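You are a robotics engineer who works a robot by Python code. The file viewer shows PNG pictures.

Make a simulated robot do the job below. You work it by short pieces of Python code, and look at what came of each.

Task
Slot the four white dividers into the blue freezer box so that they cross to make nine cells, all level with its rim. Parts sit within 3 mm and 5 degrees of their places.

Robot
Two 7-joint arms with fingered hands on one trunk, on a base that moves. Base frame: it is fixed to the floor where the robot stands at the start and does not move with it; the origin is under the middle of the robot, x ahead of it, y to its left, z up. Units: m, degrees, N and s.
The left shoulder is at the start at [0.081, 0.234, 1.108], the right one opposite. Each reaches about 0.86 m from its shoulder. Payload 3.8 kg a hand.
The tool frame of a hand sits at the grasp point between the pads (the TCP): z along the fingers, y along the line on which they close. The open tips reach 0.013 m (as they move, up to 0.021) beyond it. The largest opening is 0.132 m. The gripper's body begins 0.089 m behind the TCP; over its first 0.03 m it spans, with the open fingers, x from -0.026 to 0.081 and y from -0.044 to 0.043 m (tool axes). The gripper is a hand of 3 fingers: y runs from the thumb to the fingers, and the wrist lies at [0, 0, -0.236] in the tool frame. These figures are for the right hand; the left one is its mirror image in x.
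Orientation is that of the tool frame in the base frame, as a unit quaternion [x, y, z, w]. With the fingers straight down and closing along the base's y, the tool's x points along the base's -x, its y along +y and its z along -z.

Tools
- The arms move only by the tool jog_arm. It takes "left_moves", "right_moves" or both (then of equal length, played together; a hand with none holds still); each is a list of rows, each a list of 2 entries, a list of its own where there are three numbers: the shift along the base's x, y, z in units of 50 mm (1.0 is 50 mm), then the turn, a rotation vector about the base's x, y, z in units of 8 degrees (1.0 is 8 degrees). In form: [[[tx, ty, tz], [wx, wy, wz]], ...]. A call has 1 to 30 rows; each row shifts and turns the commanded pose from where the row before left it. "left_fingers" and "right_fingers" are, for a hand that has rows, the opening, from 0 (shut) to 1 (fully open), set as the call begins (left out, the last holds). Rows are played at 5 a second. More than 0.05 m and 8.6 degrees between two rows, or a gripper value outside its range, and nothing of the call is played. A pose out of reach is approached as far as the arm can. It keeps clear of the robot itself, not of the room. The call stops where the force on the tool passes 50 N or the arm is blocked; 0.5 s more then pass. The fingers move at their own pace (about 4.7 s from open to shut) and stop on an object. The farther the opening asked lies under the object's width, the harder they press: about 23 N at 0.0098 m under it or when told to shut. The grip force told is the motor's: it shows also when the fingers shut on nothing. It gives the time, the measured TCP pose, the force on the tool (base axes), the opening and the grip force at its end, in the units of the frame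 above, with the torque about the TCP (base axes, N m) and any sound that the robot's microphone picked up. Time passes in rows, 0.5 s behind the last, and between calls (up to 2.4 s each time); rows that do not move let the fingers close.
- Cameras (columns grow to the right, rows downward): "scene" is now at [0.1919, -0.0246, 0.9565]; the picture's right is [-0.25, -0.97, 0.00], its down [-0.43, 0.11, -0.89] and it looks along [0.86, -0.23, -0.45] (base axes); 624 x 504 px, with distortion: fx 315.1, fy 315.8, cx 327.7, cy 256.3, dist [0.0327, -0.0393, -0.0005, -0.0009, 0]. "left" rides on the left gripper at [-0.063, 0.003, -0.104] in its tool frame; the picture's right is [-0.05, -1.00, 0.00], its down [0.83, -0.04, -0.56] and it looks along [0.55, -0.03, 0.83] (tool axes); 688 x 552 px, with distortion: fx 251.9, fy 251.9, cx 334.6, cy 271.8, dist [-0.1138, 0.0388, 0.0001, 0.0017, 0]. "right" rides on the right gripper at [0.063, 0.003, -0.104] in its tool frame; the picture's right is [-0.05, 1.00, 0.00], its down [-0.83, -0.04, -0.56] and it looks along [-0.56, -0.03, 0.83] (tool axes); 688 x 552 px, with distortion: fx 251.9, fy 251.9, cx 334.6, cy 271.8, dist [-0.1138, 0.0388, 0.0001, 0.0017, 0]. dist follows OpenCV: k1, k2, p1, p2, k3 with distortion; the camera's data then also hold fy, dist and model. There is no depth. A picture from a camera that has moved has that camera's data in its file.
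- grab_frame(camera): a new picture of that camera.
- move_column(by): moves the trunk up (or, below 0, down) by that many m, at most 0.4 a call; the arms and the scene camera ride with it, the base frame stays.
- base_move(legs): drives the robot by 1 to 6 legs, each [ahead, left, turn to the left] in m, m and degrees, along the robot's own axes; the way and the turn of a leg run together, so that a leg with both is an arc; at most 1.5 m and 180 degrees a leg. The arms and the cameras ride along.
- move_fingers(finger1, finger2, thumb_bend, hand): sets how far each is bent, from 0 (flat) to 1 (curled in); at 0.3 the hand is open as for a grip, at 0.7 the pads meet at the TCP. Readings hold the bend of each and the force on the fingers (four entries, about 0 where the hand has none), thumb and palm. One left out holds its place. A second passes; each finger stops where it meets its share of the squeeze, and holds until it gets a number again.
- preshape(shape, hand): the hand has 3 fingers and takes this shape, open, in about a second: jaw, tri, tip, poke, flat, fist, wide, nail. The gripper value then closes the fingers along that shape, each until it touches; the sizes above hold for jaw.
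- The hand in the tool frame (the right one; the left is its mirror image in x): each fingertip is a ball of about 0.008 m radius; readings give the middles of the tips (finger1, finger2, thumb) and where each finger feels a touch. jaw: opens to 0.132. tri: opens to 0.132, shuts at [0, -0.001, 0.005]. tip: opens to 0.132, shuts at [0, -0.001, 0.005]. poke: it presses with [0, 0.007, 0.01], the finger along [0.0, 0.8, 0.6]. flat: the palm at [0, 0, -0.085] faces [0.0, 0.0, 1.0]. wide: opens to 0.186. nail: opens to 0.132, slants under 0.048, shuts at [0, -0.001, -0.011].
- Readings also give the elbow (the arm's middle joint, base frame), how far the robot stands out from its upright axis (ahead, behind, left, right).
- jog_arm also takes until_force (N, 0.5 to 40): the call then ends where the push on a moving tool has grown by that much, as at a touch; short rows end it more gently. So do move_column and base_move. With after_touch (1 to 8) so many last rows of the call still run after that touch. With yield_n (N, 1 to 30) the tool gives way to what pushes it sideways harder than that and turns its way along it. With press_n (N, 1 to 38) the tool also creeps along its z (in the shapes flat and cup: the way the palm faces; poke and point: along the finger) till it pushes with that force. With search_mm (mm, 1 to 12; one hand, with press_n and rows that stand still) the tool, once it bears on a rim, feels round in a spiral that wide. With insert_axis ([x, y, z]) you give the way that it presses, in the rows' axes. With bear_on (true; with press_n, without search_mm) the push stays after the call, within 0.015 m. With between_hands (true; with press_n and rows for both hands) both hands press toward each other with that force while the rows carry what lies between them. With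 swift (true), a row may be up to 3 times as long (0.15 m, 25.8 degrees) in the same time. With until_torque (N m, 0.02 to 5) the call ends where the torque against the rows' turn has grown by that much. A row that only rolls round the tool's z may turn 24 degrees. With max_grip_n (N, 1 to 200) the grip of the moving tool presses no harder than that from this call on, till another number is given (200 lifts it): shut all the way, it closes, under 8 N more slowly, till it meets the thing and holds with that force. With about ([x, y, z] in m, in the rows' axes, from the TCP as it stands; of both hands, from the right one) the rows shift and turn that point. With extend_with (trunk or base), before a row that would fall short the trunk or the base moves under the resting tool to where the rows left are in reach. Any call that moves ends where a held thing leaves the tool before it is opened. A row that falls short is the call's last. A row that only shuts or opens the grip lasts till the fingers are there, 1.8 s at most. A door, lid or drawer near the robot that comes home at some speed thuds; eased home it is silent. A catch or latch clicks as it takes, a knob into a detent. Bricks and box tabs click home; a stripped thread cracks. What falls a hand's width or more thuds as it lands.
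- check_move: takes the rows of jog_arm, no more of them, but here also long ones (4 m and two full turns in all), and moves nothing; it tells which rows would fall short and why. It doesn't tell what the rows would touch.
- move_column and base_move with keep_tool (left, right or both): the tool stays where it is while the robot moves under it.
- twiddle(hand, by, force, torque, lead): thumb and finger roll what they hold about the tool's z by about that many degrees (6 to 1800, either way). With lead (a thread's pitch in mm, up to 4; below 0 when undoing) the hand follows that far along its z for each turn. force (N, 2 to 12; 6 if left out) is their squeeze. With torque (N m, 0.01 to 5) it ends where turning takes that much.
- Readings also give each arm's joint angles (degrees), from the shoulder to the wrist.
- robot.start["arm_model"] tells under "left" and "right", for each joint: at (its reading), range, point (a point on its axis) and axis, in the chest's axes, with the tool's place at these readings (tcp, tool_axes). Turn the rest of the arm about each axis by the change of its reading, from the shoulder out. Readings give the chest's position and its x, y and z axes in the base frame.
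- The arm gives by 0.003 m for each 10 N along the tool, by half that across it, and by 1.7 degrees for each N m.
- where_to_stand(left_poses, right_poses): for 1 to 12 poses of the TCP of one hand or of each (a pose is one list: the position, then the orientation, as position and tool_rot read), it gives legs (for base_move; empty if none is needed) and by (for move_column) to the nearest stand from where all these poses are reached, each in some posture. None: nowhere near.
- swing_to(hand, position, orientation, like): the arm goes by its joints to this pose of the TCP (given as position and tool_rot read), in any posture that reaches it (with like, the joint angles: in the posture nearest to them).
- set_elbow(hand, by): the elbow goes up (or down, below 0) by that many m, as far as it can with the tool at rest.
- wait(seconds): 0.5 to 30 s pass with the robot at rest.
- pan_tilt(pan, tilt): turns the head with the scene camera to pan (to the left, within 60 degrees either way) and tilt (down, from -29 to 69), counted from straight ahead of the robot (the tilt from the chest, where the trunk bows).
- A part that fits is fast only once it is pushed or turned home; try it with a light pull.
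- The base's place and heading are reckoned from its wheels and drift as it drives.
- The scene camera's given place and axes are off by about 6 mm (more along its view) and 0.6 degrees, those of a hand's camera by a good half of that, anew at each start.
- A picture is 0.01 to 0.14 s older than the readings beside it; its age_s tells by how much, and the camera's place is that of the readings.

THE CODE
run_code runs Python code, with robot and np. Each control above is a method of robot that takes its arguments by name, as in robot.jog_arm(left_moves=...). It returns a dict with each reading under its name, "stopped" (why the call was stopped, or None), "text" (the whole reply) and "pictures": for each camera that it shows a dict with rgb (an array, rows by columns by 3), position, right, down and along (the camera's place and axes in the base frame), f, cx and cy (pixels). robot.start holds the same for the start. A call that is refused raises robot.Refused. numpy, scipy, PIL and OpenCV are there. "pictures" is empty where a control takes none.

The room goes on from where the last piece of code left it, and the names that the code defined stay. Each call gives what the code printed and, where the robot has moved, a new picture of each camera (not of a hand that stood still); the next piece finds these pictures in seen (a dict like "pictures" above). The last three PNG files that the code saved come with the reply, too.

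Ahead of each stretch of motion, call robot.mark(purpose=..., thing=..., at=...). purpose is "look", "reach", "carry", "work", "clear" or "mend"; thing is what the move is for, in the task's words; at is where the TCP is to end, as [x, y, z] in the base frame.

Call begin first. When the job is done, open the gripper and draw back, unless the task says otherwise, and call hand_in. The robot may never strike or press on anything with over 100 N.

Request:
begin()

```text
The code runs in /workdir/runs/start0.
t: 0.0
left_position: [0.369, 0.0446, 1.0145]
left_tool_rot: [0.0, 1.0, 0.001, 0.001]
left_force: [-0.1, 0.5, -0.1]
left_torque: [-0.02, -0.01, -0.01]
left_width: 0.132
left_grip_force: 0.0
left_shape: jaw
left_bend: [0.3, 0.3, 0.3]
left_finger forces: [0.0, 0.0, 0.0, 0.0, 0.0, 0.0]
left_fingertips: [[-0.0116, 0.0744, 0.005], [0.011, 0.0745, 0.005], [0.0, -0.0742, 0.0042]]
left_joint angles: [118.0, 49.4, -58.2, 117.5, -71.1, 102.2, 7.9]
left_elbow: [0.3836, 0.3367, 1.1797]
right_position: [0.2917, -0.2322, 1.1115]
right_tool_rot: [0.0, 1.0, 0.0, 0.0]
right_force: [0.1, 0.1, 0.3]
right_torque: [0.0, 0.04, 0.0]
right_width: 0.1321
right_grip_force: 0.1
right_shape: jaw
right_bend: [0.3, 0.3, 0.3]
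right_finger forces: [0.0, 0.0, 0.0, 0.0, 0.0, 0.0]
right_fingertips: [[0.0118, 0.0745, 0.005], [-0.0114, 0.0739, 0.005], [0.0005, -0.0752, 0.0046]]
right_joint angles: [31.8, 135.9, 30.5, 123.7, -33.8, 89.6, 142.8]
right_elbow: [0.098, -0.4587, 1.3231]
trunk travel left (down, up): [-0.397, 0.084]
robot x, y, heading: [0.0003, 0.0011, -0.1]
stands out: [0.456, 0.28, 0.398, 0.536]
chest position: [0.0332, -0.0007, 1.0981]
chest axes: [[0.9121, 0.0, -0.41], [0.0, 1.0, 0.0], [0.41, 0.0, 0.9121]]
head pan, tilt: [-14.7, 26.7]
at 0 s; pictures: scene, right, left
```

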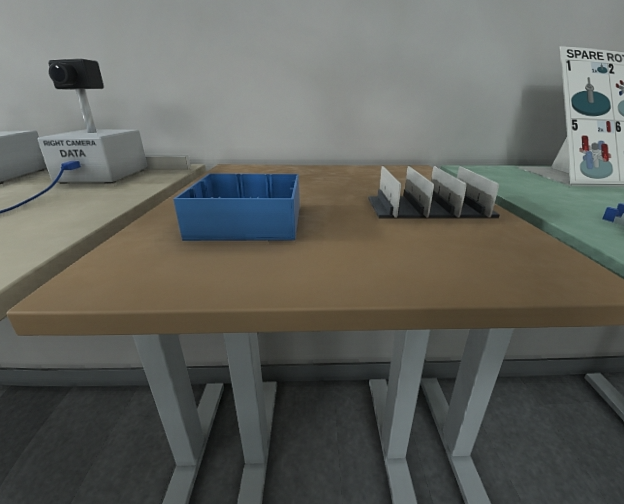

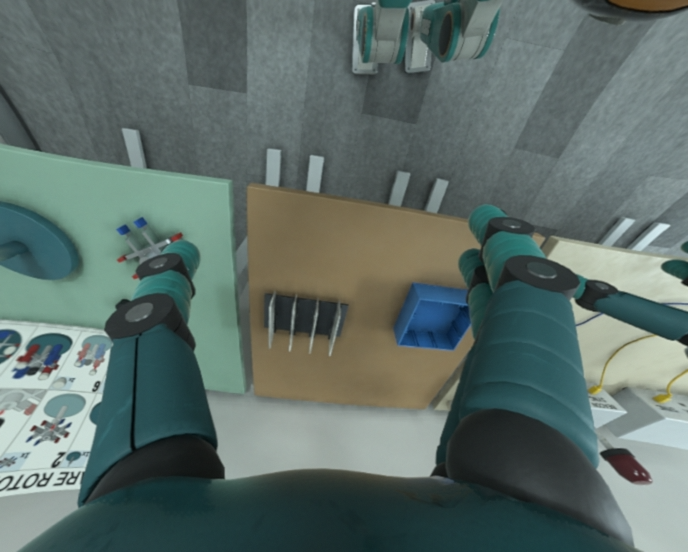

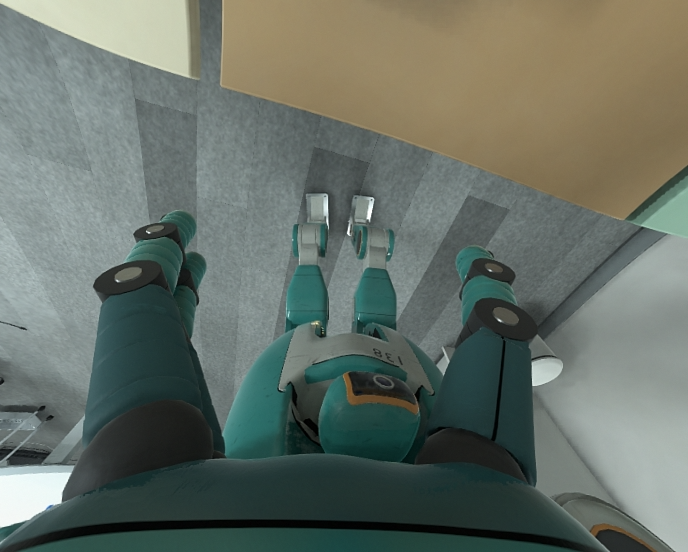

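```python
import cv2, json
from PIL import Image
print(robot.start.keys())
for k,p in robot.start['pictures'].items():
    print(k,{a:(b if a!='rgb' else b.shape) for a,b in p.items()})
print(robot.start['arm_model'])
def crop(p,x0,y0,x1,y1,s,name):
    im=p['rgb'] if isinstance(p,dict) else p
    c=cv2.resize(np.ascontiguousarray(im[y0:y1,x0:x1]),None,fx=s,fy=s,interpolation=cv2.INTER_CUBIC)
    Image.fromarray(c).save(name)
P=robot.start['pictures']
crop(P['scene'],160,150,320,260,7,'a.png')
crop(P['scene'],350,150,520,240,7,'b.png')
crop(P['right'],230,260,490,380,5,'c.png')
print([m for m in dir(robot) if not m.startswith('_')])
```

```text
dict_keys(['stopped', 'text', 't', 'left_position', 'left_tool_rot', 'left_force', 'left_torque', 'left_width', 'left_grip_force', 'left_shape', 'left_bend', 'left_finger forces', 'left_fingertips', 'left_joint angles', 'left_elbow', 'right_position', 'right_tool_rot', 'right_force', 'right_torque', 'right_width', 'right_grip_force', 'right_shape', 'right_bend', 'right_finger forces', 'right_fingertips', 'right_joint angles', 'right_elbow', 'trunk travel left (down, up)', 'robot x, y, heading', 'stands out', 'chest position', 'chest axes', 'head pan, tilt', 'pictures', 'arm_model'])
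scene {'position': array([ 0.1919, -0.0246,  0.9565]), 'right': array([-0.2544, -0.9671,  0.    ]), 'down': array([-0.4343,  0.1142, -0.8935]), 'along': array([ 0.8641, -0.2273, -0.4491]), 'f': 315.1, 'cx': 327.7, 'cy': 256.3, 'fy': 315.8, 'dist': array([ 0.0327, -0.0393, -0.0005, -0.0009,  0.    ]), 'model': 'radial', 'age_s': 0.079, 'rgb': (504, 624, 3)}
right {'position': array([ 0.2279, -0.2287,  1.2146]), 'right': array([ 0.0514,  0.9987, -0.    ]), 'down': array([ 0.8298, -0.0427,  0.5565]), 'along': array([ 0.5557, -0.0286, -0.8308]), 'f': 251.9, 'cx': 334.6, 'cy': 271.8, 'fy': 251.9, 'dist': array([-1.138e-01,  3.880e-02,  1.000e-04,  1.700e-03,  0.000e+00]), 'model': 'radial', 'age_s': 0.099, 'rgb': (552, 688, 3)}
left {'position': array([0.4321, 0.0482, 1.1178]), 'right': array([ 5.170e-02, -9.986e-01,  4.000e-04]), 'down': array([-0.831 , -0.0429,  0.5546]), 'along': array([-0.5538, -0.029 , -0.8322]), 'f': 251.9, 'cx': 334.6, 'cy': 271.8, 'fy': 251.9, 'dist': array([-1.138e-01,  3.880e-02,  1.000e-04,  1.700e-03,  0.000e+00]), 'model': 'radial', 'age_s': 0.077, 'rgb': (552, 688, 3)}
{'left': {'at': [118.02, 49.42, -58.24, 117.46, -71.06, 102.19, 7.88], 'range': [[-66.0, 170.0], [-23.0, 147.0], [-147.0, 147.0], [2.0, 144.0], [-164.0, 164.0], [-115.0, 115.0], [-172.0, 172.0]], 'point': [[0.02, 0.1739, 0.0], [0.038, 0.234, 0.0286], [0.1102, 0.272, 0.0806], [0.2833, 0.3342, 0.2147], [0.2851, 0.2402, 0.2479], [0.2429, 0.0443, 0.2759], [0.2655, 0.0443, 0.2257]], 'axis': [[0.0, -0.9553, -0.2955], [-0.4698, -0.2609, 0.8433], [-0.7467, -0.3922, -0.5373], [0.6473, -0.2425, -0.7226], [0.2084, 0.9682, -0.1381], [0.9036, -0.1366, 0.4061], [-0.4099, 0.0002, 0.9121]], 'slides': [False, False, False, False, False, False, False], 'tcp': [0.3398, 0.0442, 0.0603], 'tool_axes':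 [[-0.9121, -0.0005, -0.4099], [-0.0003, 1.0, -0.0004], [0.4099, -0.0002, -0.9121]]}, 'right': {'at': [31.84, 135.86, 30.46, 123.7, -33.77, 89.58, 142.82], 'range': [[-66.0, 170.0], [-23.0, 147.0], [-147.0, 147.0], [2.0, 144.0], [-164.0, 164.0], [-115.0, 115.0], [-172.0, 172.0]], 'point': [[0.02, -0.1739, 0.0], [0.0308, -0.242, 0.0029], [0.0063, -0.3114, 0.0657], [-0.0361, -0.4592, 0.2335], [0.0186, -0.3932, 0.2844], [0.1308, -0.2321, 0.3333], [0.1534, -0.2321, 0.2832]], 'axis': [[0.0, -0.9553, 0.2955], [-0.8496, -0.1559, -0.5039], [-0.2531, -0.7177, 0.6487], [-0.8296, 0.5059, 0.2361], [0.5544, 0.7963, 0.2419], [-0.7261, 0.6049, -0.3269], [0.4107, 0.0003, -0.9118]], 'slides': [False, False, False, False, False, False, False], 'tcp': [0.2279, -0.232, 0.1178], 'tool_axes': [[-0.9118, 0.0006, -0.4107], [0.0005, 1.0, 0.0005], [0.4107, 0.0003, -0.9118]]}}
['Refused', 'start']
at 0 s; pictures: a.png, b.png, c.png
```

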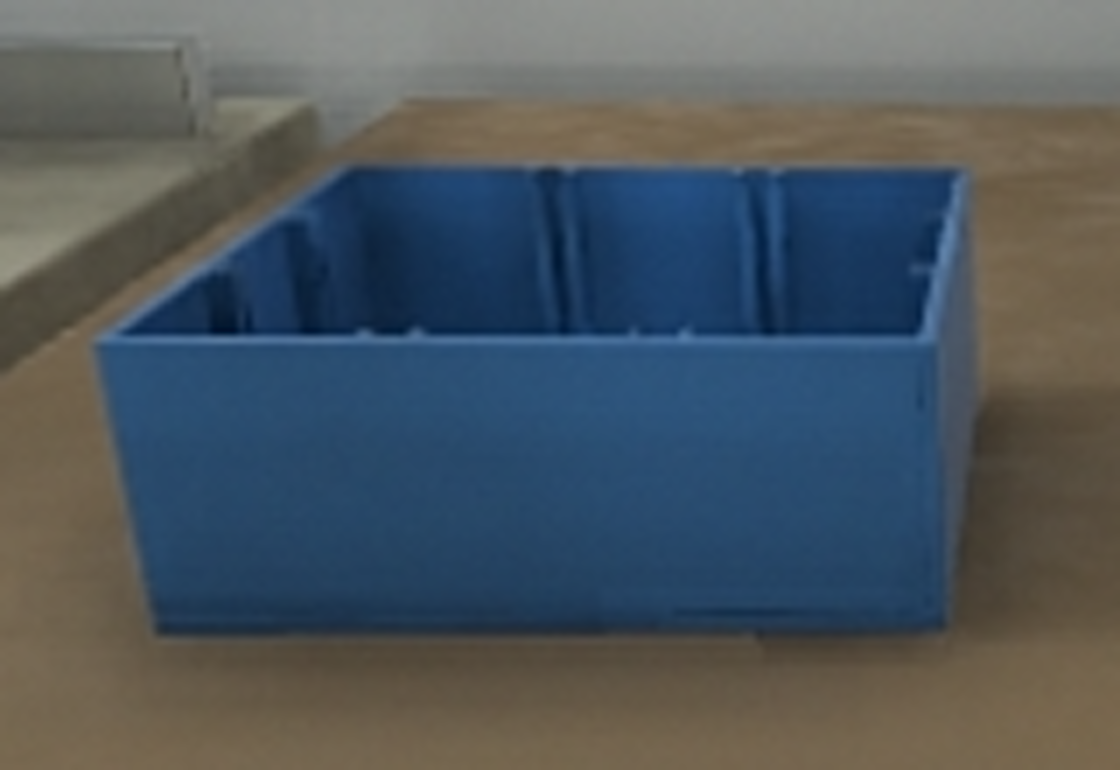

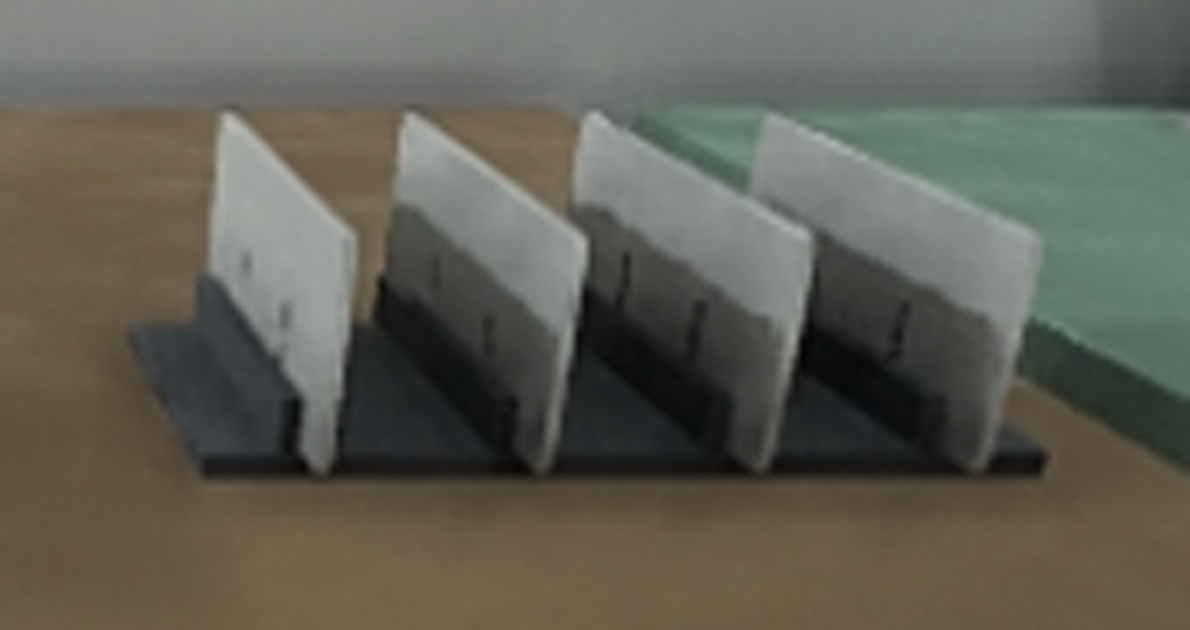

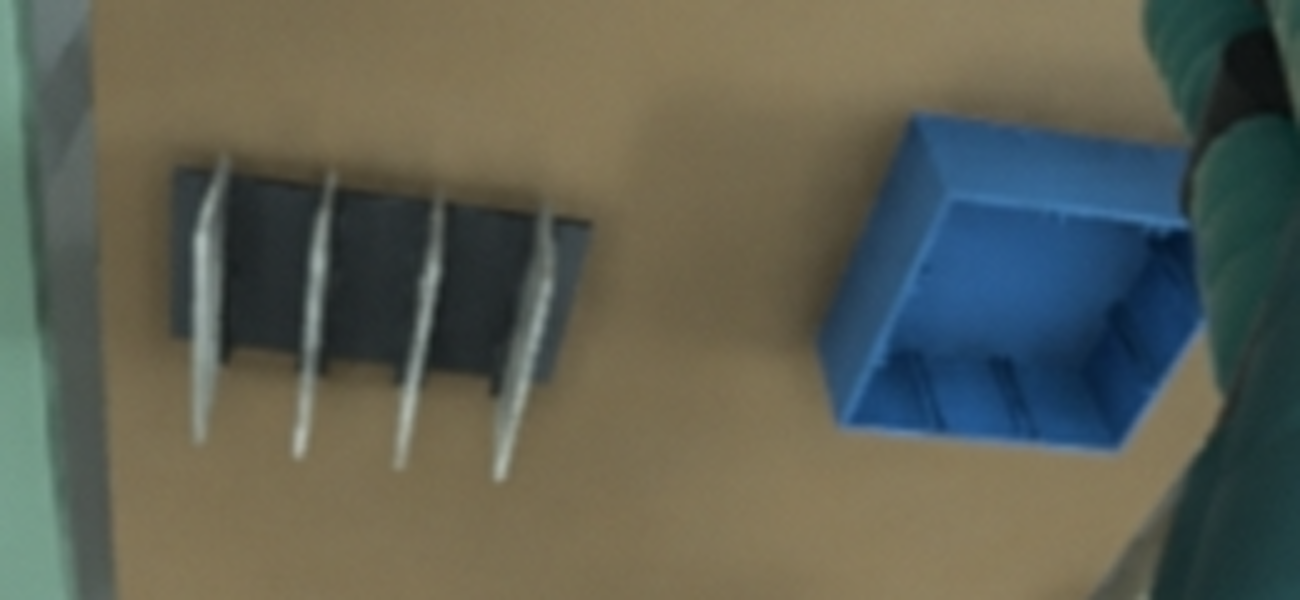

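```python
from scipy.spatial.transform import Rotation as Rot
from scipy.optimize import least_squares
np.set_printoptions(precision=4,suppress=True,linewidth=150)
def K(p): return np.array([[p['f'],0,p['cx']],[0,p.get('fy',p['f']),p['cy']],[0,0,1.]])
def RC(p): return np.array([p['right'],p['down'],p['along']])
def ray(p,u,v):
    n=cv2.undistortPointsIter(np.array([[[u,v]]],float),K(p),np.array(p['dist'],float),None,None,(cv2.TERM_CRITERIA_COUNT|cv2.TERM_CRITERIA_EPS,100,1e-9))[0,0]
    d=RC(p).T@np.array([n[0],n[1],1.]); return np.array(p['position']),d/np.linalg.norm(d)
def proj(p,X):
    X=np.atleast_2d(np.array(X,float)); c=(X-p['position'])@RC(p).T
    x=c[:,0]/c[:,2]; y=c[:,1]/c[:,2]; k1,k2,p1,p2,k3=p['dist']; r2=x*x+y*y
    f=1+k1*r2+k2*r2*r2+k3*r2**3
    xd=x*f+2*p1*x*y+p2*(r2+2*x*x); yd=y*f+p1*(r2+2*y*y)+2*p2*x*y
    return np.c_[p['f']*xd+p['cx'],p.get('fy',p['f'])*yd+p['cy']]
def onz(p,u,v,z):
    o,d=ray(p,u,v); return o+d*(z-o[2])/d[2]
def tri(obs):
    A=np.zeros((3,3));b=np.zeros(3);R=[]
    for p,u,v in obs:
        o,d=ray(p,u,v);M=np.eye(3)-np.outer(d,d);A+=M;b+=M@o;R.append((o,M))
    X=np.linalg.solve(A,b);return X,[round(float(np.linalg.norm(M@(X-o))),4) for o,M in R]
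S=P['scene'];Rr=P['right']
def fa(x,y): return (160+(x+.5)/7-.5,150+(y+.5)/7-.5)
def fb(x,y): return (350+(x+.5)/7-.5,150+(y+.5)/7-.5)
def fc(x,y): return (230+(x+.5)/5-.5,260+(y+.5)/5-.5)
for n,a,c in [('box top near right',fa(937,342),fc(948,194)),('box top far right',fa(970,170),fc(838,432)),('box top far left',fa(347,168),fc(1120,450)),('box bot near right',fa(947,630),fc(917,113)),
 ('d1 top near',fb(351,238),fc(548,280)),('d1 top far',fb(226,113),fc(499,480)),
 ('d2 top near',fb(582,238),fc(433,265)),('d2 top far',fb(409,113),fc(399,468)),
 ('d3 top near',fb(808,236),fc(319,252)),('d3 top far',fb(590,113),fc(298,457)),
 ('d4 top near',fb(1038,238),fc(201,236)),('d4 top far',fb(770,113),fc(198,443)),
 ('rack near left',fb(203,458),fc(592,222)),('rack near right',fb(1046,454),fc(174,169))]:
    print(n,*tri([(S,*a),(Rr,*c)]))
print(tri([(S,7,311),(P['left'],222,86)]))
```

```text
box top near right [ 0.5435 -0.0799  0.8504] [0.0042, 0.0042]
box top far right [ 0.6818 -0.1091  0.8483] [0.0036, 0.0036]
box top far left [0.7003 0.0223 0.8518] [0.0033, 0.0033]
box bot near right [ 0.5429 -0.079   0.7993] [0.0042, 0.0042]
d1 top near [ 0.5828 -0.2341  0.8482] [0.0049, 0.0049]
d1 top far [ 0.7085 -0.2619  0.8478] [0.0047, 0.0047]
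d2 top near [ 0.5734 -0.2794  0.8475] [0.0051, 0.0051]
d2 top far [ 0.699  -0.3072  0.8472] [0.005, 0.005]
d3 top near [ 0.5647 -0.3242  0.8472] [0.0049, 0.0049]
d3 top far [ 0.6907 -0.3529  0.8464] [0.005, 0.005]
d4 top near [ 0.5552 -0.3704  0.8462] [0.0048, 0.0048]
d4 top far [ 0.6803 -0.3975  0.8461] [0.0052, 0.0052]
rack near left [ 0.5967 -0.2137  0.7996] [0.0061, 0.0061]
rack near right [ 0.5615 -0.3935  0.7964] [0.006, 0.006]
(array([0.4515, 0.1684, 0.8066]), [0.0011, 0.0011])
at 0 s; pictures: none, as the robot has not moved
```

```python
AM=robot.start['arm_model']
def fk(h,q):
    m=AM[h];T=np.eye(4);pts=[]
    for i in range(7):
        a=np.array(m['axis'][i]);a/=np.linalg.norm(a);p=np.array(m['point'][i])
        pts.append((T@np.r_[p,1])[:3])
        R=Rot.from_rotvec(a*np.radians(q[i]-m['at'][i])).as_matrix()
        Ti=np.eye(4);Ti[:3,:3]=R;Ti[:3,3]=p-R@p;T=T@Ti
    return (T@np.r_[m['tcp'],1])[:3],T[:3,:3]@np.array(m['tool_axes']).T,np.array(pts)
CP=np.array(robot.start['chest position']);CA=np.array(robot.start['chest axes']).T
for h in ['left','right']:
    p,R,pts=fk(h,robot.start[h+'_joint angles']);print(CP+CA@p,Rot.from_matrix(CA@R).as_quat(),CP+CA@pts[3])
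def ik(h,pos,R,q0):
    rg=np.array(AM[h]['range']);q0=np.clip(np.array(q0,float),rg[:,0]+1,rg[:,1]-1)
    def f(q):
        p,Rm,_=fk(h,q)
        return np.r_[(CP+CA@p-pos)*1000,Rot.from_matrix(CA@Rm@R.as_matrix().T).as_rotvec()*300,(q-q0)*0.02,(q-rg.mean(1))/(rg[:,1]-rg[:,0])*0.5]
    r=least_squares(f,q0,bounds=(rg[:,0],rg[:,1]));return r.x,np.linalg.norm(r.fun[:6])
DOWN=Rot.from_quat([0,1,0,0])
def Rx(a):return Rot.from_euler('x',a,degrees=True)
def Ry(a):return Rot.from_euler('y',a,degrees=True)
def Rz(a):return Rot.from_euler('z',a,degrees=True)
def simpath(h,poses):
    q=robot.start[h+'_joint angles'];p0=np.array(robot.start[h+'_position']);R0=Rot.from_quat(robot.start[h+'_tool_rot'])
    for n,p,R in poses:
        p=np.array(p);rv=(R*R0.inv()).as_rotvec();em=0
        for t in np.linspace(0,1,9)[1:]:
            q,e=ik(h,p0+(p-p0)*t,Rot.from_rotvec(rv*t)*R0,q);em=max(em,e)
        print(h,n,q.round(0),round(em,2),(CP+CA@fk(h,q)[2][3]).round(2));p0,R0=p,R
simpath('right',[('rack',[.544,-.14,.84],DOWN),('hand',[.47,-.03,1.0],Rx(90)*DOWN),('rack',[.544,-.28,.84],DOWN),('box',[.477,.09,.9],DOWN)])
simpath('left',[('hand',[.47,.01,1.0],Rx(-90)*DOWN),('box',[.5,.07,.85],Rz(90)*DOWN),('hand',[.47,.01,1.0],Rx(-90)*DOWN)])
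U=np.array([np.cos(np.radians(-12)),np.sin(np.radians(-12)),0]);V=np.array([-U[1],U[0],0])
for uv in [(273,150),(316,156),(403,172),(441,180),(365,73),(418,72)]:
    X=onz(Rr,*uv,0.03);print('foot',X,X@U,X@V)
for uv in [(249,184),(470,220),(255,396),(430,408)]:
    X=onz(Rr,*uv,0.797);print('table',X,X@U,X@V)
q=(Rz(-12)*DOWN).as_quat();ql=(Rz(78)*DOWN).as_quat()
print(robot.where_to_stand(left_poses=[[.645,-.033,.85,*ql],[.645,-.033,.93,*ql]],right_poses=[[.62,-.385,.84,*q],[.63,-.007,.92,*q]])['text'])
```

```text
[0.3678 0.0434 1.0138] [ 0.      1.     -0.0002  0.0003] [0.3797 0.3334 1.1777]
[ 0.2894 -0.2328  1.1121] [ 0.      1.     -0.0005  0.0005] [ 0.0961 -0.4597  1.326 ]
right rack [-66. 147.  87. 100. -82.  66. 146.] 75.61 [ 0.29 -0.43  1.16]
right hand [-66. 145.  69. 100.  41.  49.  45.] 49.87 [ 0.29 -0.44  1.16]
right rack [-66. 147.  81.  83. -76.  72. 127.] 4.43 [ 0.29 -0.43  1.16]
right box [-56. 147.  90. 119. -78.  57. 167.] 200.31 [ 0.29 -0.42  1.2 ]
left hand [ 53.  46. -20. 109. -55.  50. -59.] 0.0 [0.25 0.43 0.9 ]
left box [  93.   43.  -57.   98. -101.  101.   71.] 0.01 [0.38 0.34 1.04]
left hand [ 51.  41. -14. 108. -62.  55. -55.] 0.01 [0.25 0.4  0.88]
foot [ 0.3644 -0.5068  0.03  ] 0.4617776503599787 -0.41993198655268227
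foot [ 0.4022 -0.3202  0.03  ] 0.4599901878141173 -0.22961217956565189
foot [0.489  0.0698 0.03  ] 0.46385094046969905 0.1699452026471106
foot [0.5304 0.2526 0.03  ] 0.46626754255048813 0.3573813163385439
foot [ 0.104  -0.1061  0.03  ] 0.12381135256723462 -0.08211708915199326
foot [0.1079 0.099  0.03  ] 0.08497392872959007 0.11928336264732296
table [ 0.3253 -0.3757  0.797 ] 0.39632113097761995 -0.29985338084118357
table [0.4072 0.0068 0.797 ] 0.3969286523240184 0.09133168807530642
table [ 0.9657 -0.5189  0.797 ] 1.052475209797202 -0.30676414759192905
table [1.0736 0.048  0.797 ] 1.0401954952757329 0.27020656938803267
legs: [[0.15, 0.0, 0.0]]
by: 0.0
at 0 s; pictures: scene
```

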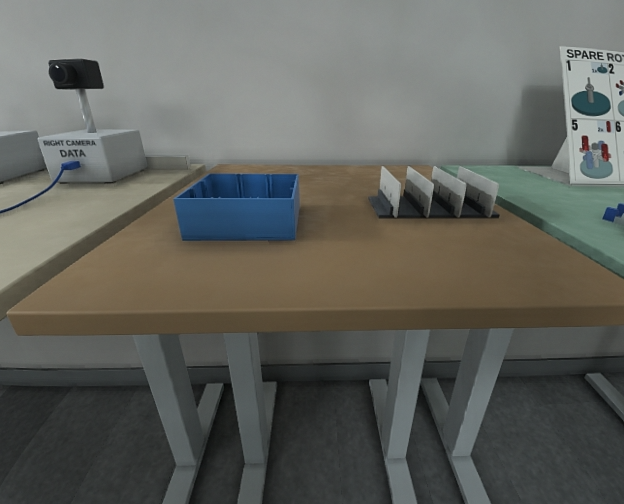

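```python
rng=np.random.default_rng(0)
def iks(h,pos,R,n=25):
    rg=np.array(AM[h]['range']);out=[]
    for i in range(n):
        q,e=ik(h,np.array(pos),R,rng.uniform(rg[:,0],rg[:,1]))
        if e<1: out.append((round(np.minimum(q-rg[:,0],rg[:,1]-q).min()),q.round(0),(CP+CA@fk(h,q)[2][3]).round(2)))
    out.sort(key=lambda a:-a[0]);return out
for o in iks('right',[.544,-.14,.92],DOWN,40)[:14]:print(o)
def simpath(h,q,poses):
    p,R,_=fk(h,q);p0=CP+CA@p;R0=Rot.from_matrix(CA@R)
    for n,p,R in poses:
        p=np.array(p);rv=(R*R0.inv()).as_rotvec();em=0
        for t in np.linspace(0,1,9)[1:]:
            q,e=ik(h,p0+(p-p0)*t,Rot.from_rotvec(rv*t)*R0,q);em=max(em,e)
        print(h,n,q.round(0),round(em,2),(CP+CA@fk(h,q)[2][3]).round(2));p0,R0=p,R
```

```text
(20, array([107.,  56., -67.,  91.,  93., -95., -30.]), array([ 0.37, -0.38,  1.13]))
(4, array([150., -19., 135.,  91.,  74.,  79.,  56.]), array([0.28, 0.  , 1.2 ]))
(0, array([ 155.,   41., -147.,   90.,  -31.,   52.,  123.]), array([ 0.33, -0.26,  1.32]))
(0, array([ 155.,  -13.,  147.,   90., -115.,  -71., -121.]), array([ 0.28, -0.02,  1.24]))
(0, array([ 144.,  -23.,  126.,   91., -101.,  -85., -125.]), array([0.29, 0.01, 1.17]))
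(0, array([  91.,   44.,  -39.,   90., -105.,  115.,  148.]), array([ 0.37, -0.35,  1.04]))
(0, array([  91.,   44.,  -39.,   90.,   75., -115.,  -32.]), array([ 0.37, -0.35,  1.04]))
(0, array([  91.,   44.,  -39.,   90.,   75., -115.,  -32.]), array([ 0.37, -0.35,  1.04]))
(0, array([144., -23., 126.,  91.,  79.,  85.,  55.]), array([0.29, 0.01, 1.17]))
(0, array([  91.,   44.,  -39.,   90.,   75., -115.,  -32.]), array([ 0.37, -0.35,  1.04]))
(0, array([  91.,   44.,  -39.,   90.,   75., -115.,  -32.]), array([ 0.37, -0.35,  1.04]))
(0, array([ 155.,   41., -147.,   90.,  -31.,   52.,  123.]), array([ 0.33, -0.26,  1.32]))
(0, array([  91.,   44.,  -39.,   90., -105.,  115.,  148.]), array([ 0.37, -0.35,  1.04]))
(0, array([  91.,   44.,  -39.,   90., -105.,  115.,  148.]), array([ 0.37, -0.35,  1.04]))
at 0 s; pictures: none, as the robot has not moved
```

```python
for q0,B in [([107,56,-67,91,93,-95,-30],DOWN),([107,56,-67,91,-87,95,150],DOWN),([107,56,-67,91,-87,95,-30],Rz(180)*DOWN)]:
    print(q0)
    simpath('right',q0,[('rack',[.544,-.14,.84],B),('up',[.544,-.14,.91],B),('hand',[.47,-.03,1.0],Rx(90)*B),('rack',[.544,-.28,.84],B),('box',[.477,.09,.91],B),('box',[.477,.09,.86],B)])
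```

```text
[107, 56, -67, 91, 93, -95, -30]
right rack [ 99.  53. -69.  91.  87. -89. -30.] 0.0 [ 0.37 -0.38  1.08]
right up [104.  55. -65.  91.  91. -96. -30.] 0.0 [ 0.37 -0.38  1.11]
right hand [ 52.  50. -20. 108. 131. -49. -63.] 0.0 [ 0.25 -0.45  0.91]
right rack [ 83.  67. -52.  93.  83. -94. -47.] 0.0 [ 0.31 -0.46  1.06]
right box [ 109.   20.  -59.   79.   82. -103.  -10.] 0.0 [ 0.4  -0.19  1.08]
right box [104.  19. -62.  80.  78. -99. -10.] 0.0 [ 0.4  -0.2   1.05]
[107, 56, -67, 91, -87, 95, 150]
right rack [100.  54. -71.  91. -92.  88. 150.] 0.0 [ 0.37 -0.38  1.09]
right up [106.  56. -68.  91. -87.  94. 150.] 0.0 [ 0.37 -0.38  1.12]
right hand [ 55.  55. -26. 108. -42.  45. 112.] 0.0 [ 0.25 -0.46  0.93]
right rack [ 88.  69. -60.  93. -93.  90. 134.] 0.0 [ 0.31 -0.46  1.08]
right box [113.  22. -65.  79. -93.  98. 171.] 0.0 [ 0.4 -0.2  1.1]
right box [109.  22. -70.  80. -95.  93. 171.] 0.0 [ 0.4  -0.2   1.08]
[107, 56, -67, 91, -87, 95, -30]
right rack [100.  54. -71.  91. -92.  88. -30.] 0.0 [ 0.37 -0.38  1.09]
right up [106.  56. -68.  91. -87.  94. -30.] 0.0 [ 0.37 -0.38  1.12]
right hand [ 54.  54. -25. 108. -43.  46. -67.] 0.0 [ 0.25 -0.46  0.93]
right rack [ 87.  69. -58.  93. -94.  90. -46.] 0.0 [ 0.31 -0.46  1.08]
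right box [112.  22. -65.  79. -94.  99.  -9.] 0.0 [ 0.4 -0.2  1.1]
right box [109.  22. -70.  80. -95.  93.  -9.] 0.0 [ 0.4  -0.2   1.08]
at 0 s; pictures: none, as the robot has not moved
```

```python
robot.mark(purpose="reach",thing="first white divider",at=[0.646,-0.248,0.93])
r=robot.base_move(legs=[[0.15,0.072,-12]])
print(r['text'])
```

```text
t: 1.8
left_position: [0.5286, 0.0233, 1.0127]
left_tool_rot: [0.103, 0.995, 0.0, 0.0]
left_force: [-0.1, 0.3, -0.3]
left_torque: [0.0, 0.01, -0.01]
left_width: 0.132
left_grip_force: 0.0
left_shape: jaw
left_bend: [0.3, 0.3, 0.3]
left_finger forces: [0.1, 0.0, 0.0, 0.0, 0.1, 0.0]
left_fingertips: [[-0.0116, 0.0744, 0.005], [0.011, 0.0745, 0.005], [0.0, -0.0742, 0.0042]]
left_joint angles: [118.0, 49.4, -58.3, 117.5, -71.1, 102.2, 7.9]
left_elbow: [0.5992, 0.303, 1.176]
right_position: [0.3948, -0.2324, 1.1116]
right_tool_rot: [0.104, 0.995, 0.0, 0.001]
right_force: [-0.2, 0.6, -0.3]
right_torque: [0.02, 0.02, 0.01]
right_width: 0.1321
right_grip_force: 0.0
right_shape: jaw
right_bend: [0.3, 0.3, 0.3]
right_finger forces: [0.1, 0.0, 0.1, 0.0, 0.0, 0.0]
right_fingertips: [[0.0118, 0.0745, 0.005], [-0.0114, 0.0739, 0.005], [0.0005, -0.0752, 0.0046]]
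right_joint angles: [31.8, 135.9, 30.5, 123.7, -33.8, 89.6, 142.8]
right_elbow: [0.1589, -0.4139, 1.327]
trunk travel left (down, up): [-0.397, 0.084]
robot x, y, heading: [0.1607, 0.0562, -11.9]
stands out: [0.457, 0.28, 0.399, 0.535]
chest position: [0.1911, 0.049, 1.0979]
chest axes: [[0.8924, -0.1873, -0.4106], [0.2053, 0.9787, -0.0003], [0.4019, -0.084, 0.9118]]
head pan, tilt: [-14.7, 26.7]
at 2 s; pictures: scene, right, left
```

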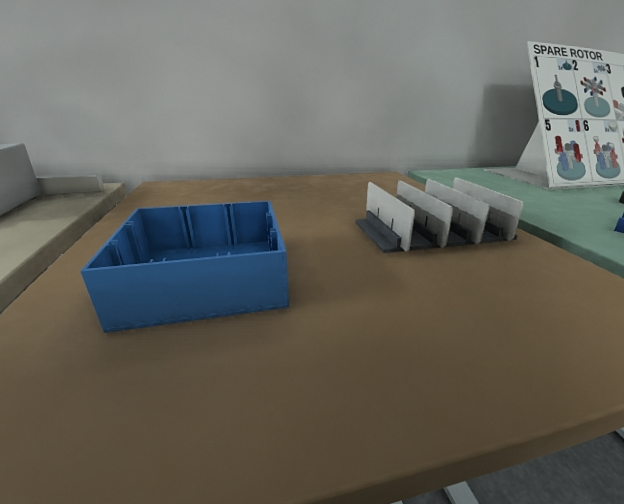

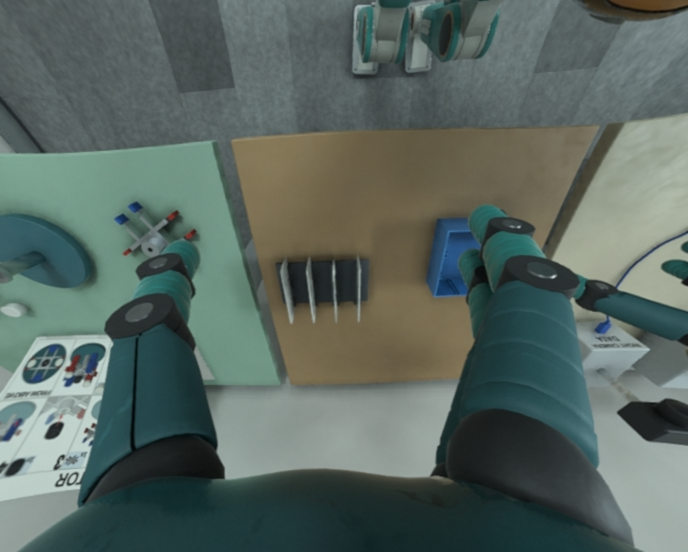

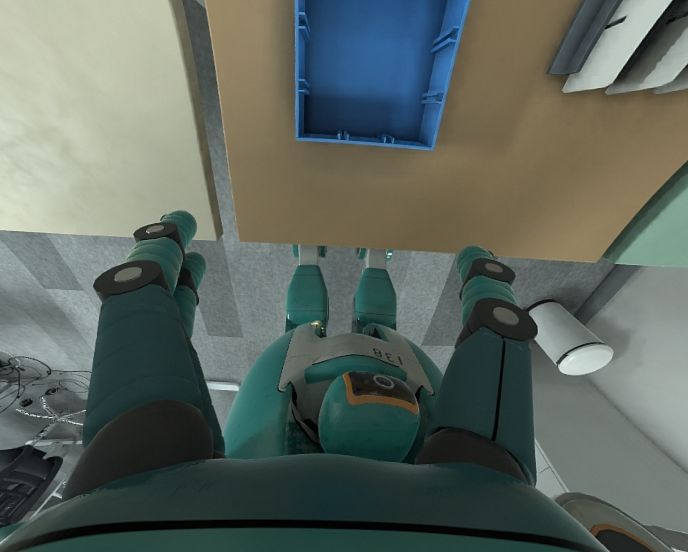

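```python
def avg(cam,n=4):
    ps=[robot.grab_frame(camera=cam) for i in range(n)]
    p=dict(ps[-1]['pictures'][cam]);p['rgb']=np.mean([q['pictures'][cam]['rgb'] for q in ps],0).round().astype(np.uint8);p['rd']={k:v for k,v in ps[-1].items() if k!='pictures'};return p
P1={c:avg(c) for c in ['scene','left','right']}
print(P1['scene']['rd'].keys())
def crop(p,x0,y0,x1,y1,s,name,g=1.0,pts=None,lines=None,grid=True):
    im=p['rgb'] if isinstance(p,dict) else p
    c=cv2.resize(np.ascontiguousarray(im[y0:y1,x0:x1]),None,fx=s,fy=s,interpolation=cv2.INTER_CUBIC)
    c=(255*(c/255.)**g).astype(np.uint8)
    T=lambda u,v:(int(round(((u-x0+.5)*s-.5)*16)),int(round(((v-y0+.5)*s-.5)*16)))
    if pts is not None:
        for u,v in pts: cv2.circle(c,T(u,v),40,(255,0,0),-1,cv2.LINE_AA,4)
    if lines is not None:
        for a,b in lines:
            uv=proj(p,np.linspace(a,b,12))
            if np.abs(uv).max()>5000: continue
            for i in range(11): cv2.line(c,T(*uv[i]),T(*uv[i+1]),(255,40,40),1,cv2.LINE_AA,4)
    Image.fromarray(c).save(name)
    return lambda x,y:(x0+(x+.5)/s-.5,y0+(y+.5)/s-.5)
fa=crop(P1['scene'],70,190,300,340,6,'a.png',0.7)
fb=crop(P1['scene'],345,165,535,265,7,'b.png',0.7)
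fc=crop(P1['left'],280,0,490,165,6,'c.png',0.7)
for c in P1: print(c,P1[c]['position'])
```

```text
dict_keys(['stopped', 'text', 'taken'])
scene [ 0.3407 -0.0079  0.9563]
left [0.5898 0.0132 1.1175]
right [ 0.3328 -0.2139  1.2154]
at 2 s; pictures: a.png, b.png, c.png
```

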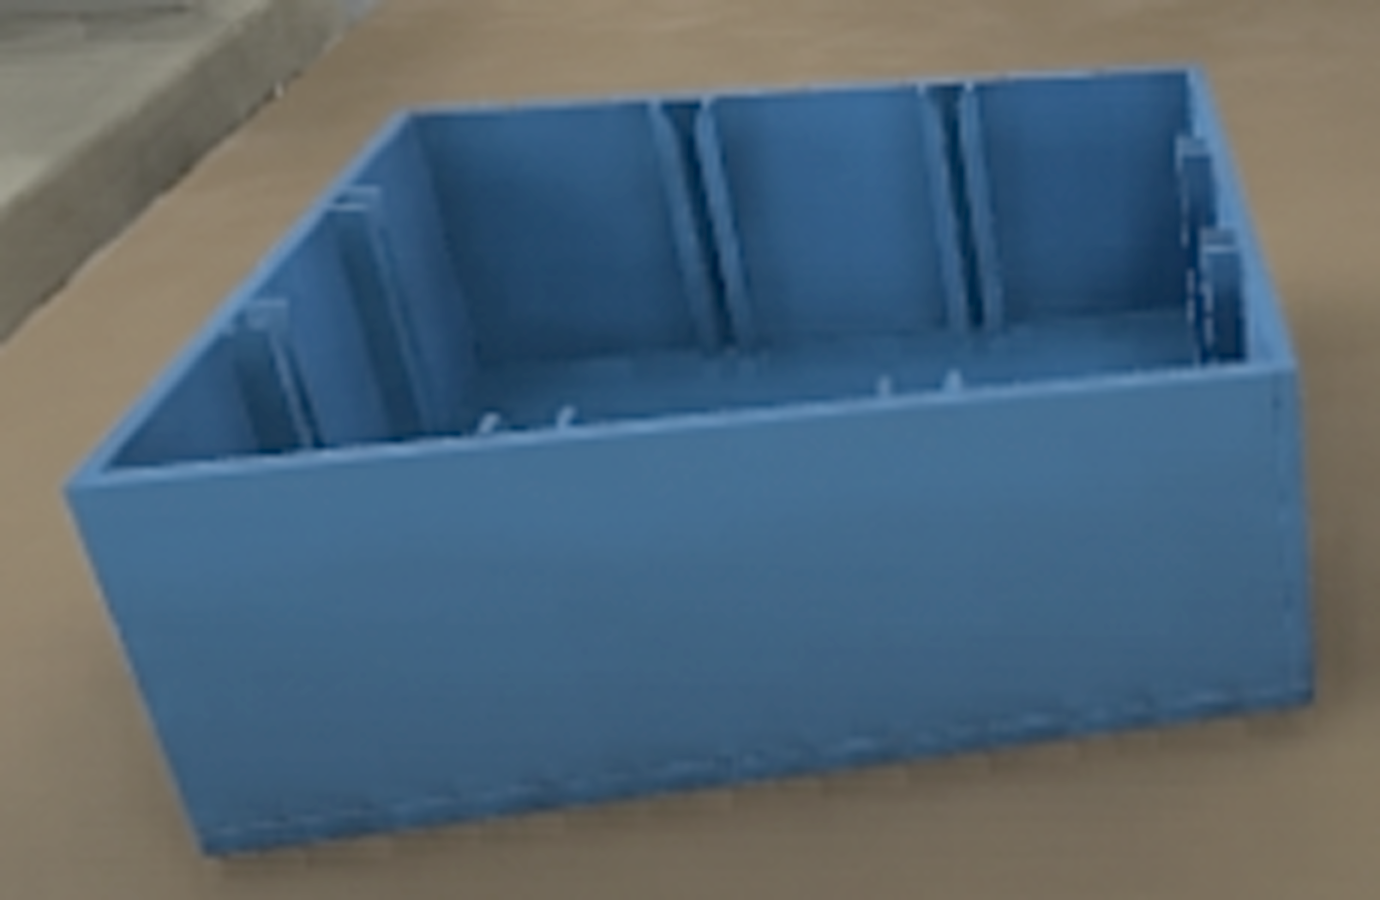

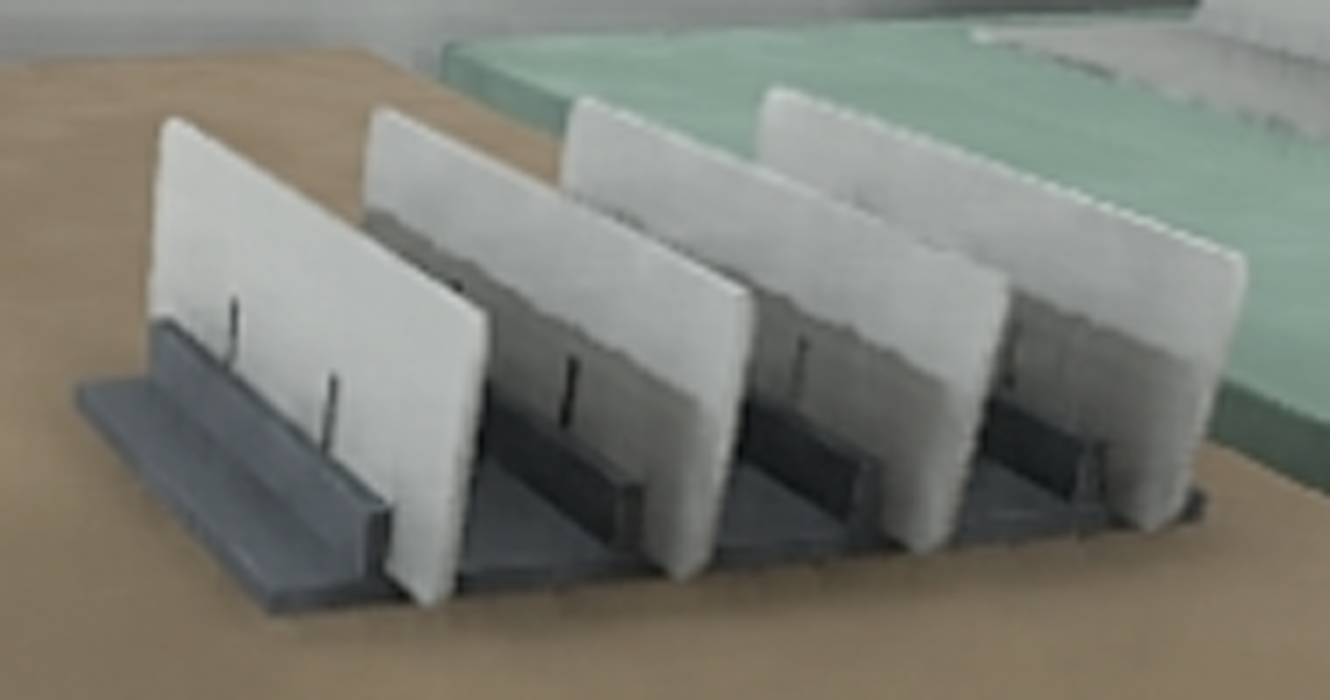

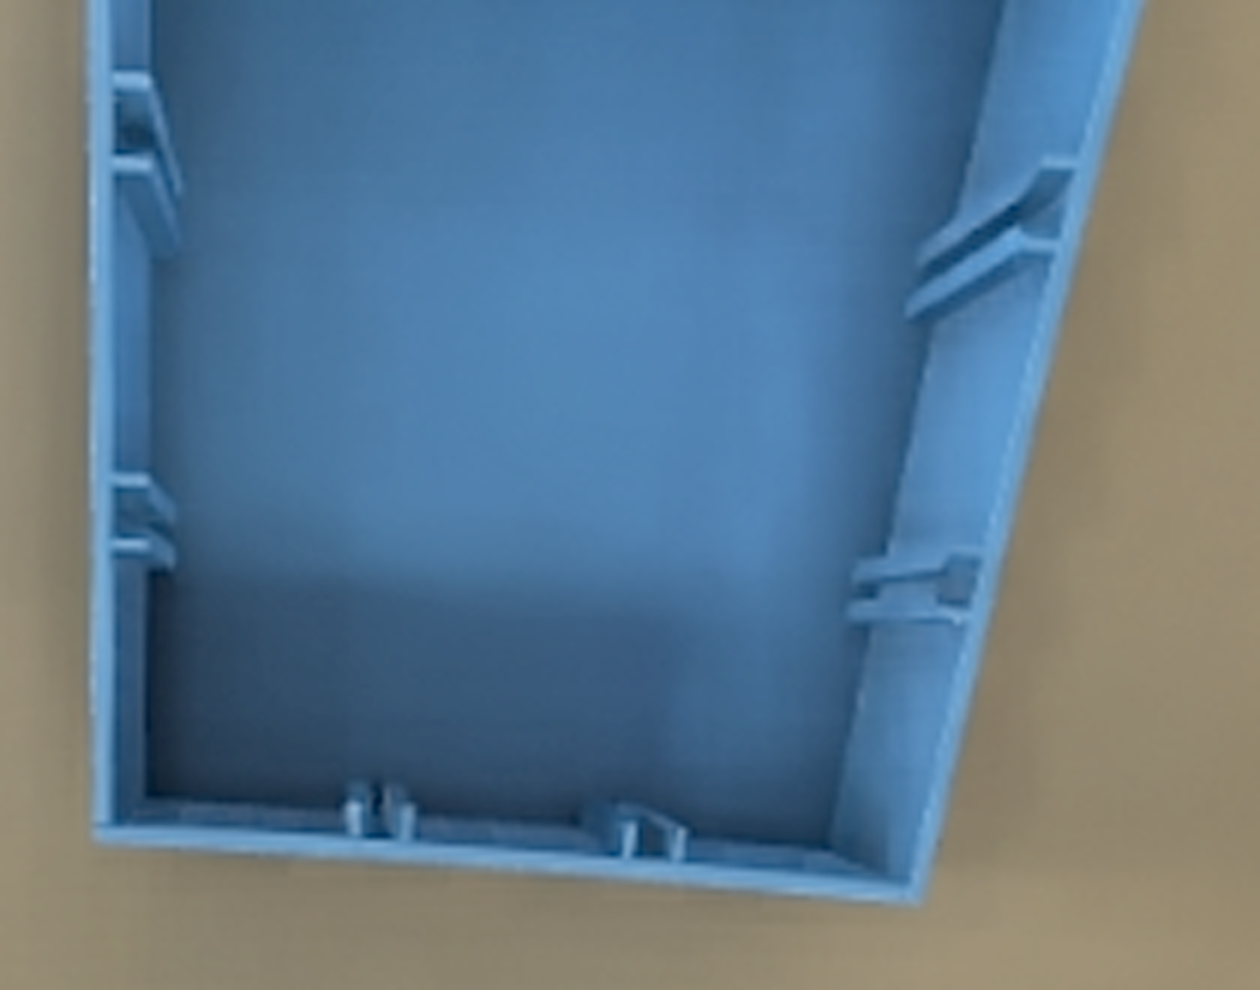

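```python
fd=crop(P1['left'],535,0,688,110,8,'a.png',0.8)
fe=crop(P1['right'],265,245,380,335,10,'b.png',0.8)
ff=crop(P1['right'],415,205,490,310,9,'c.png',0.7)
```

```text
at 2 s; pictures: a.png, b.png, c.png
```

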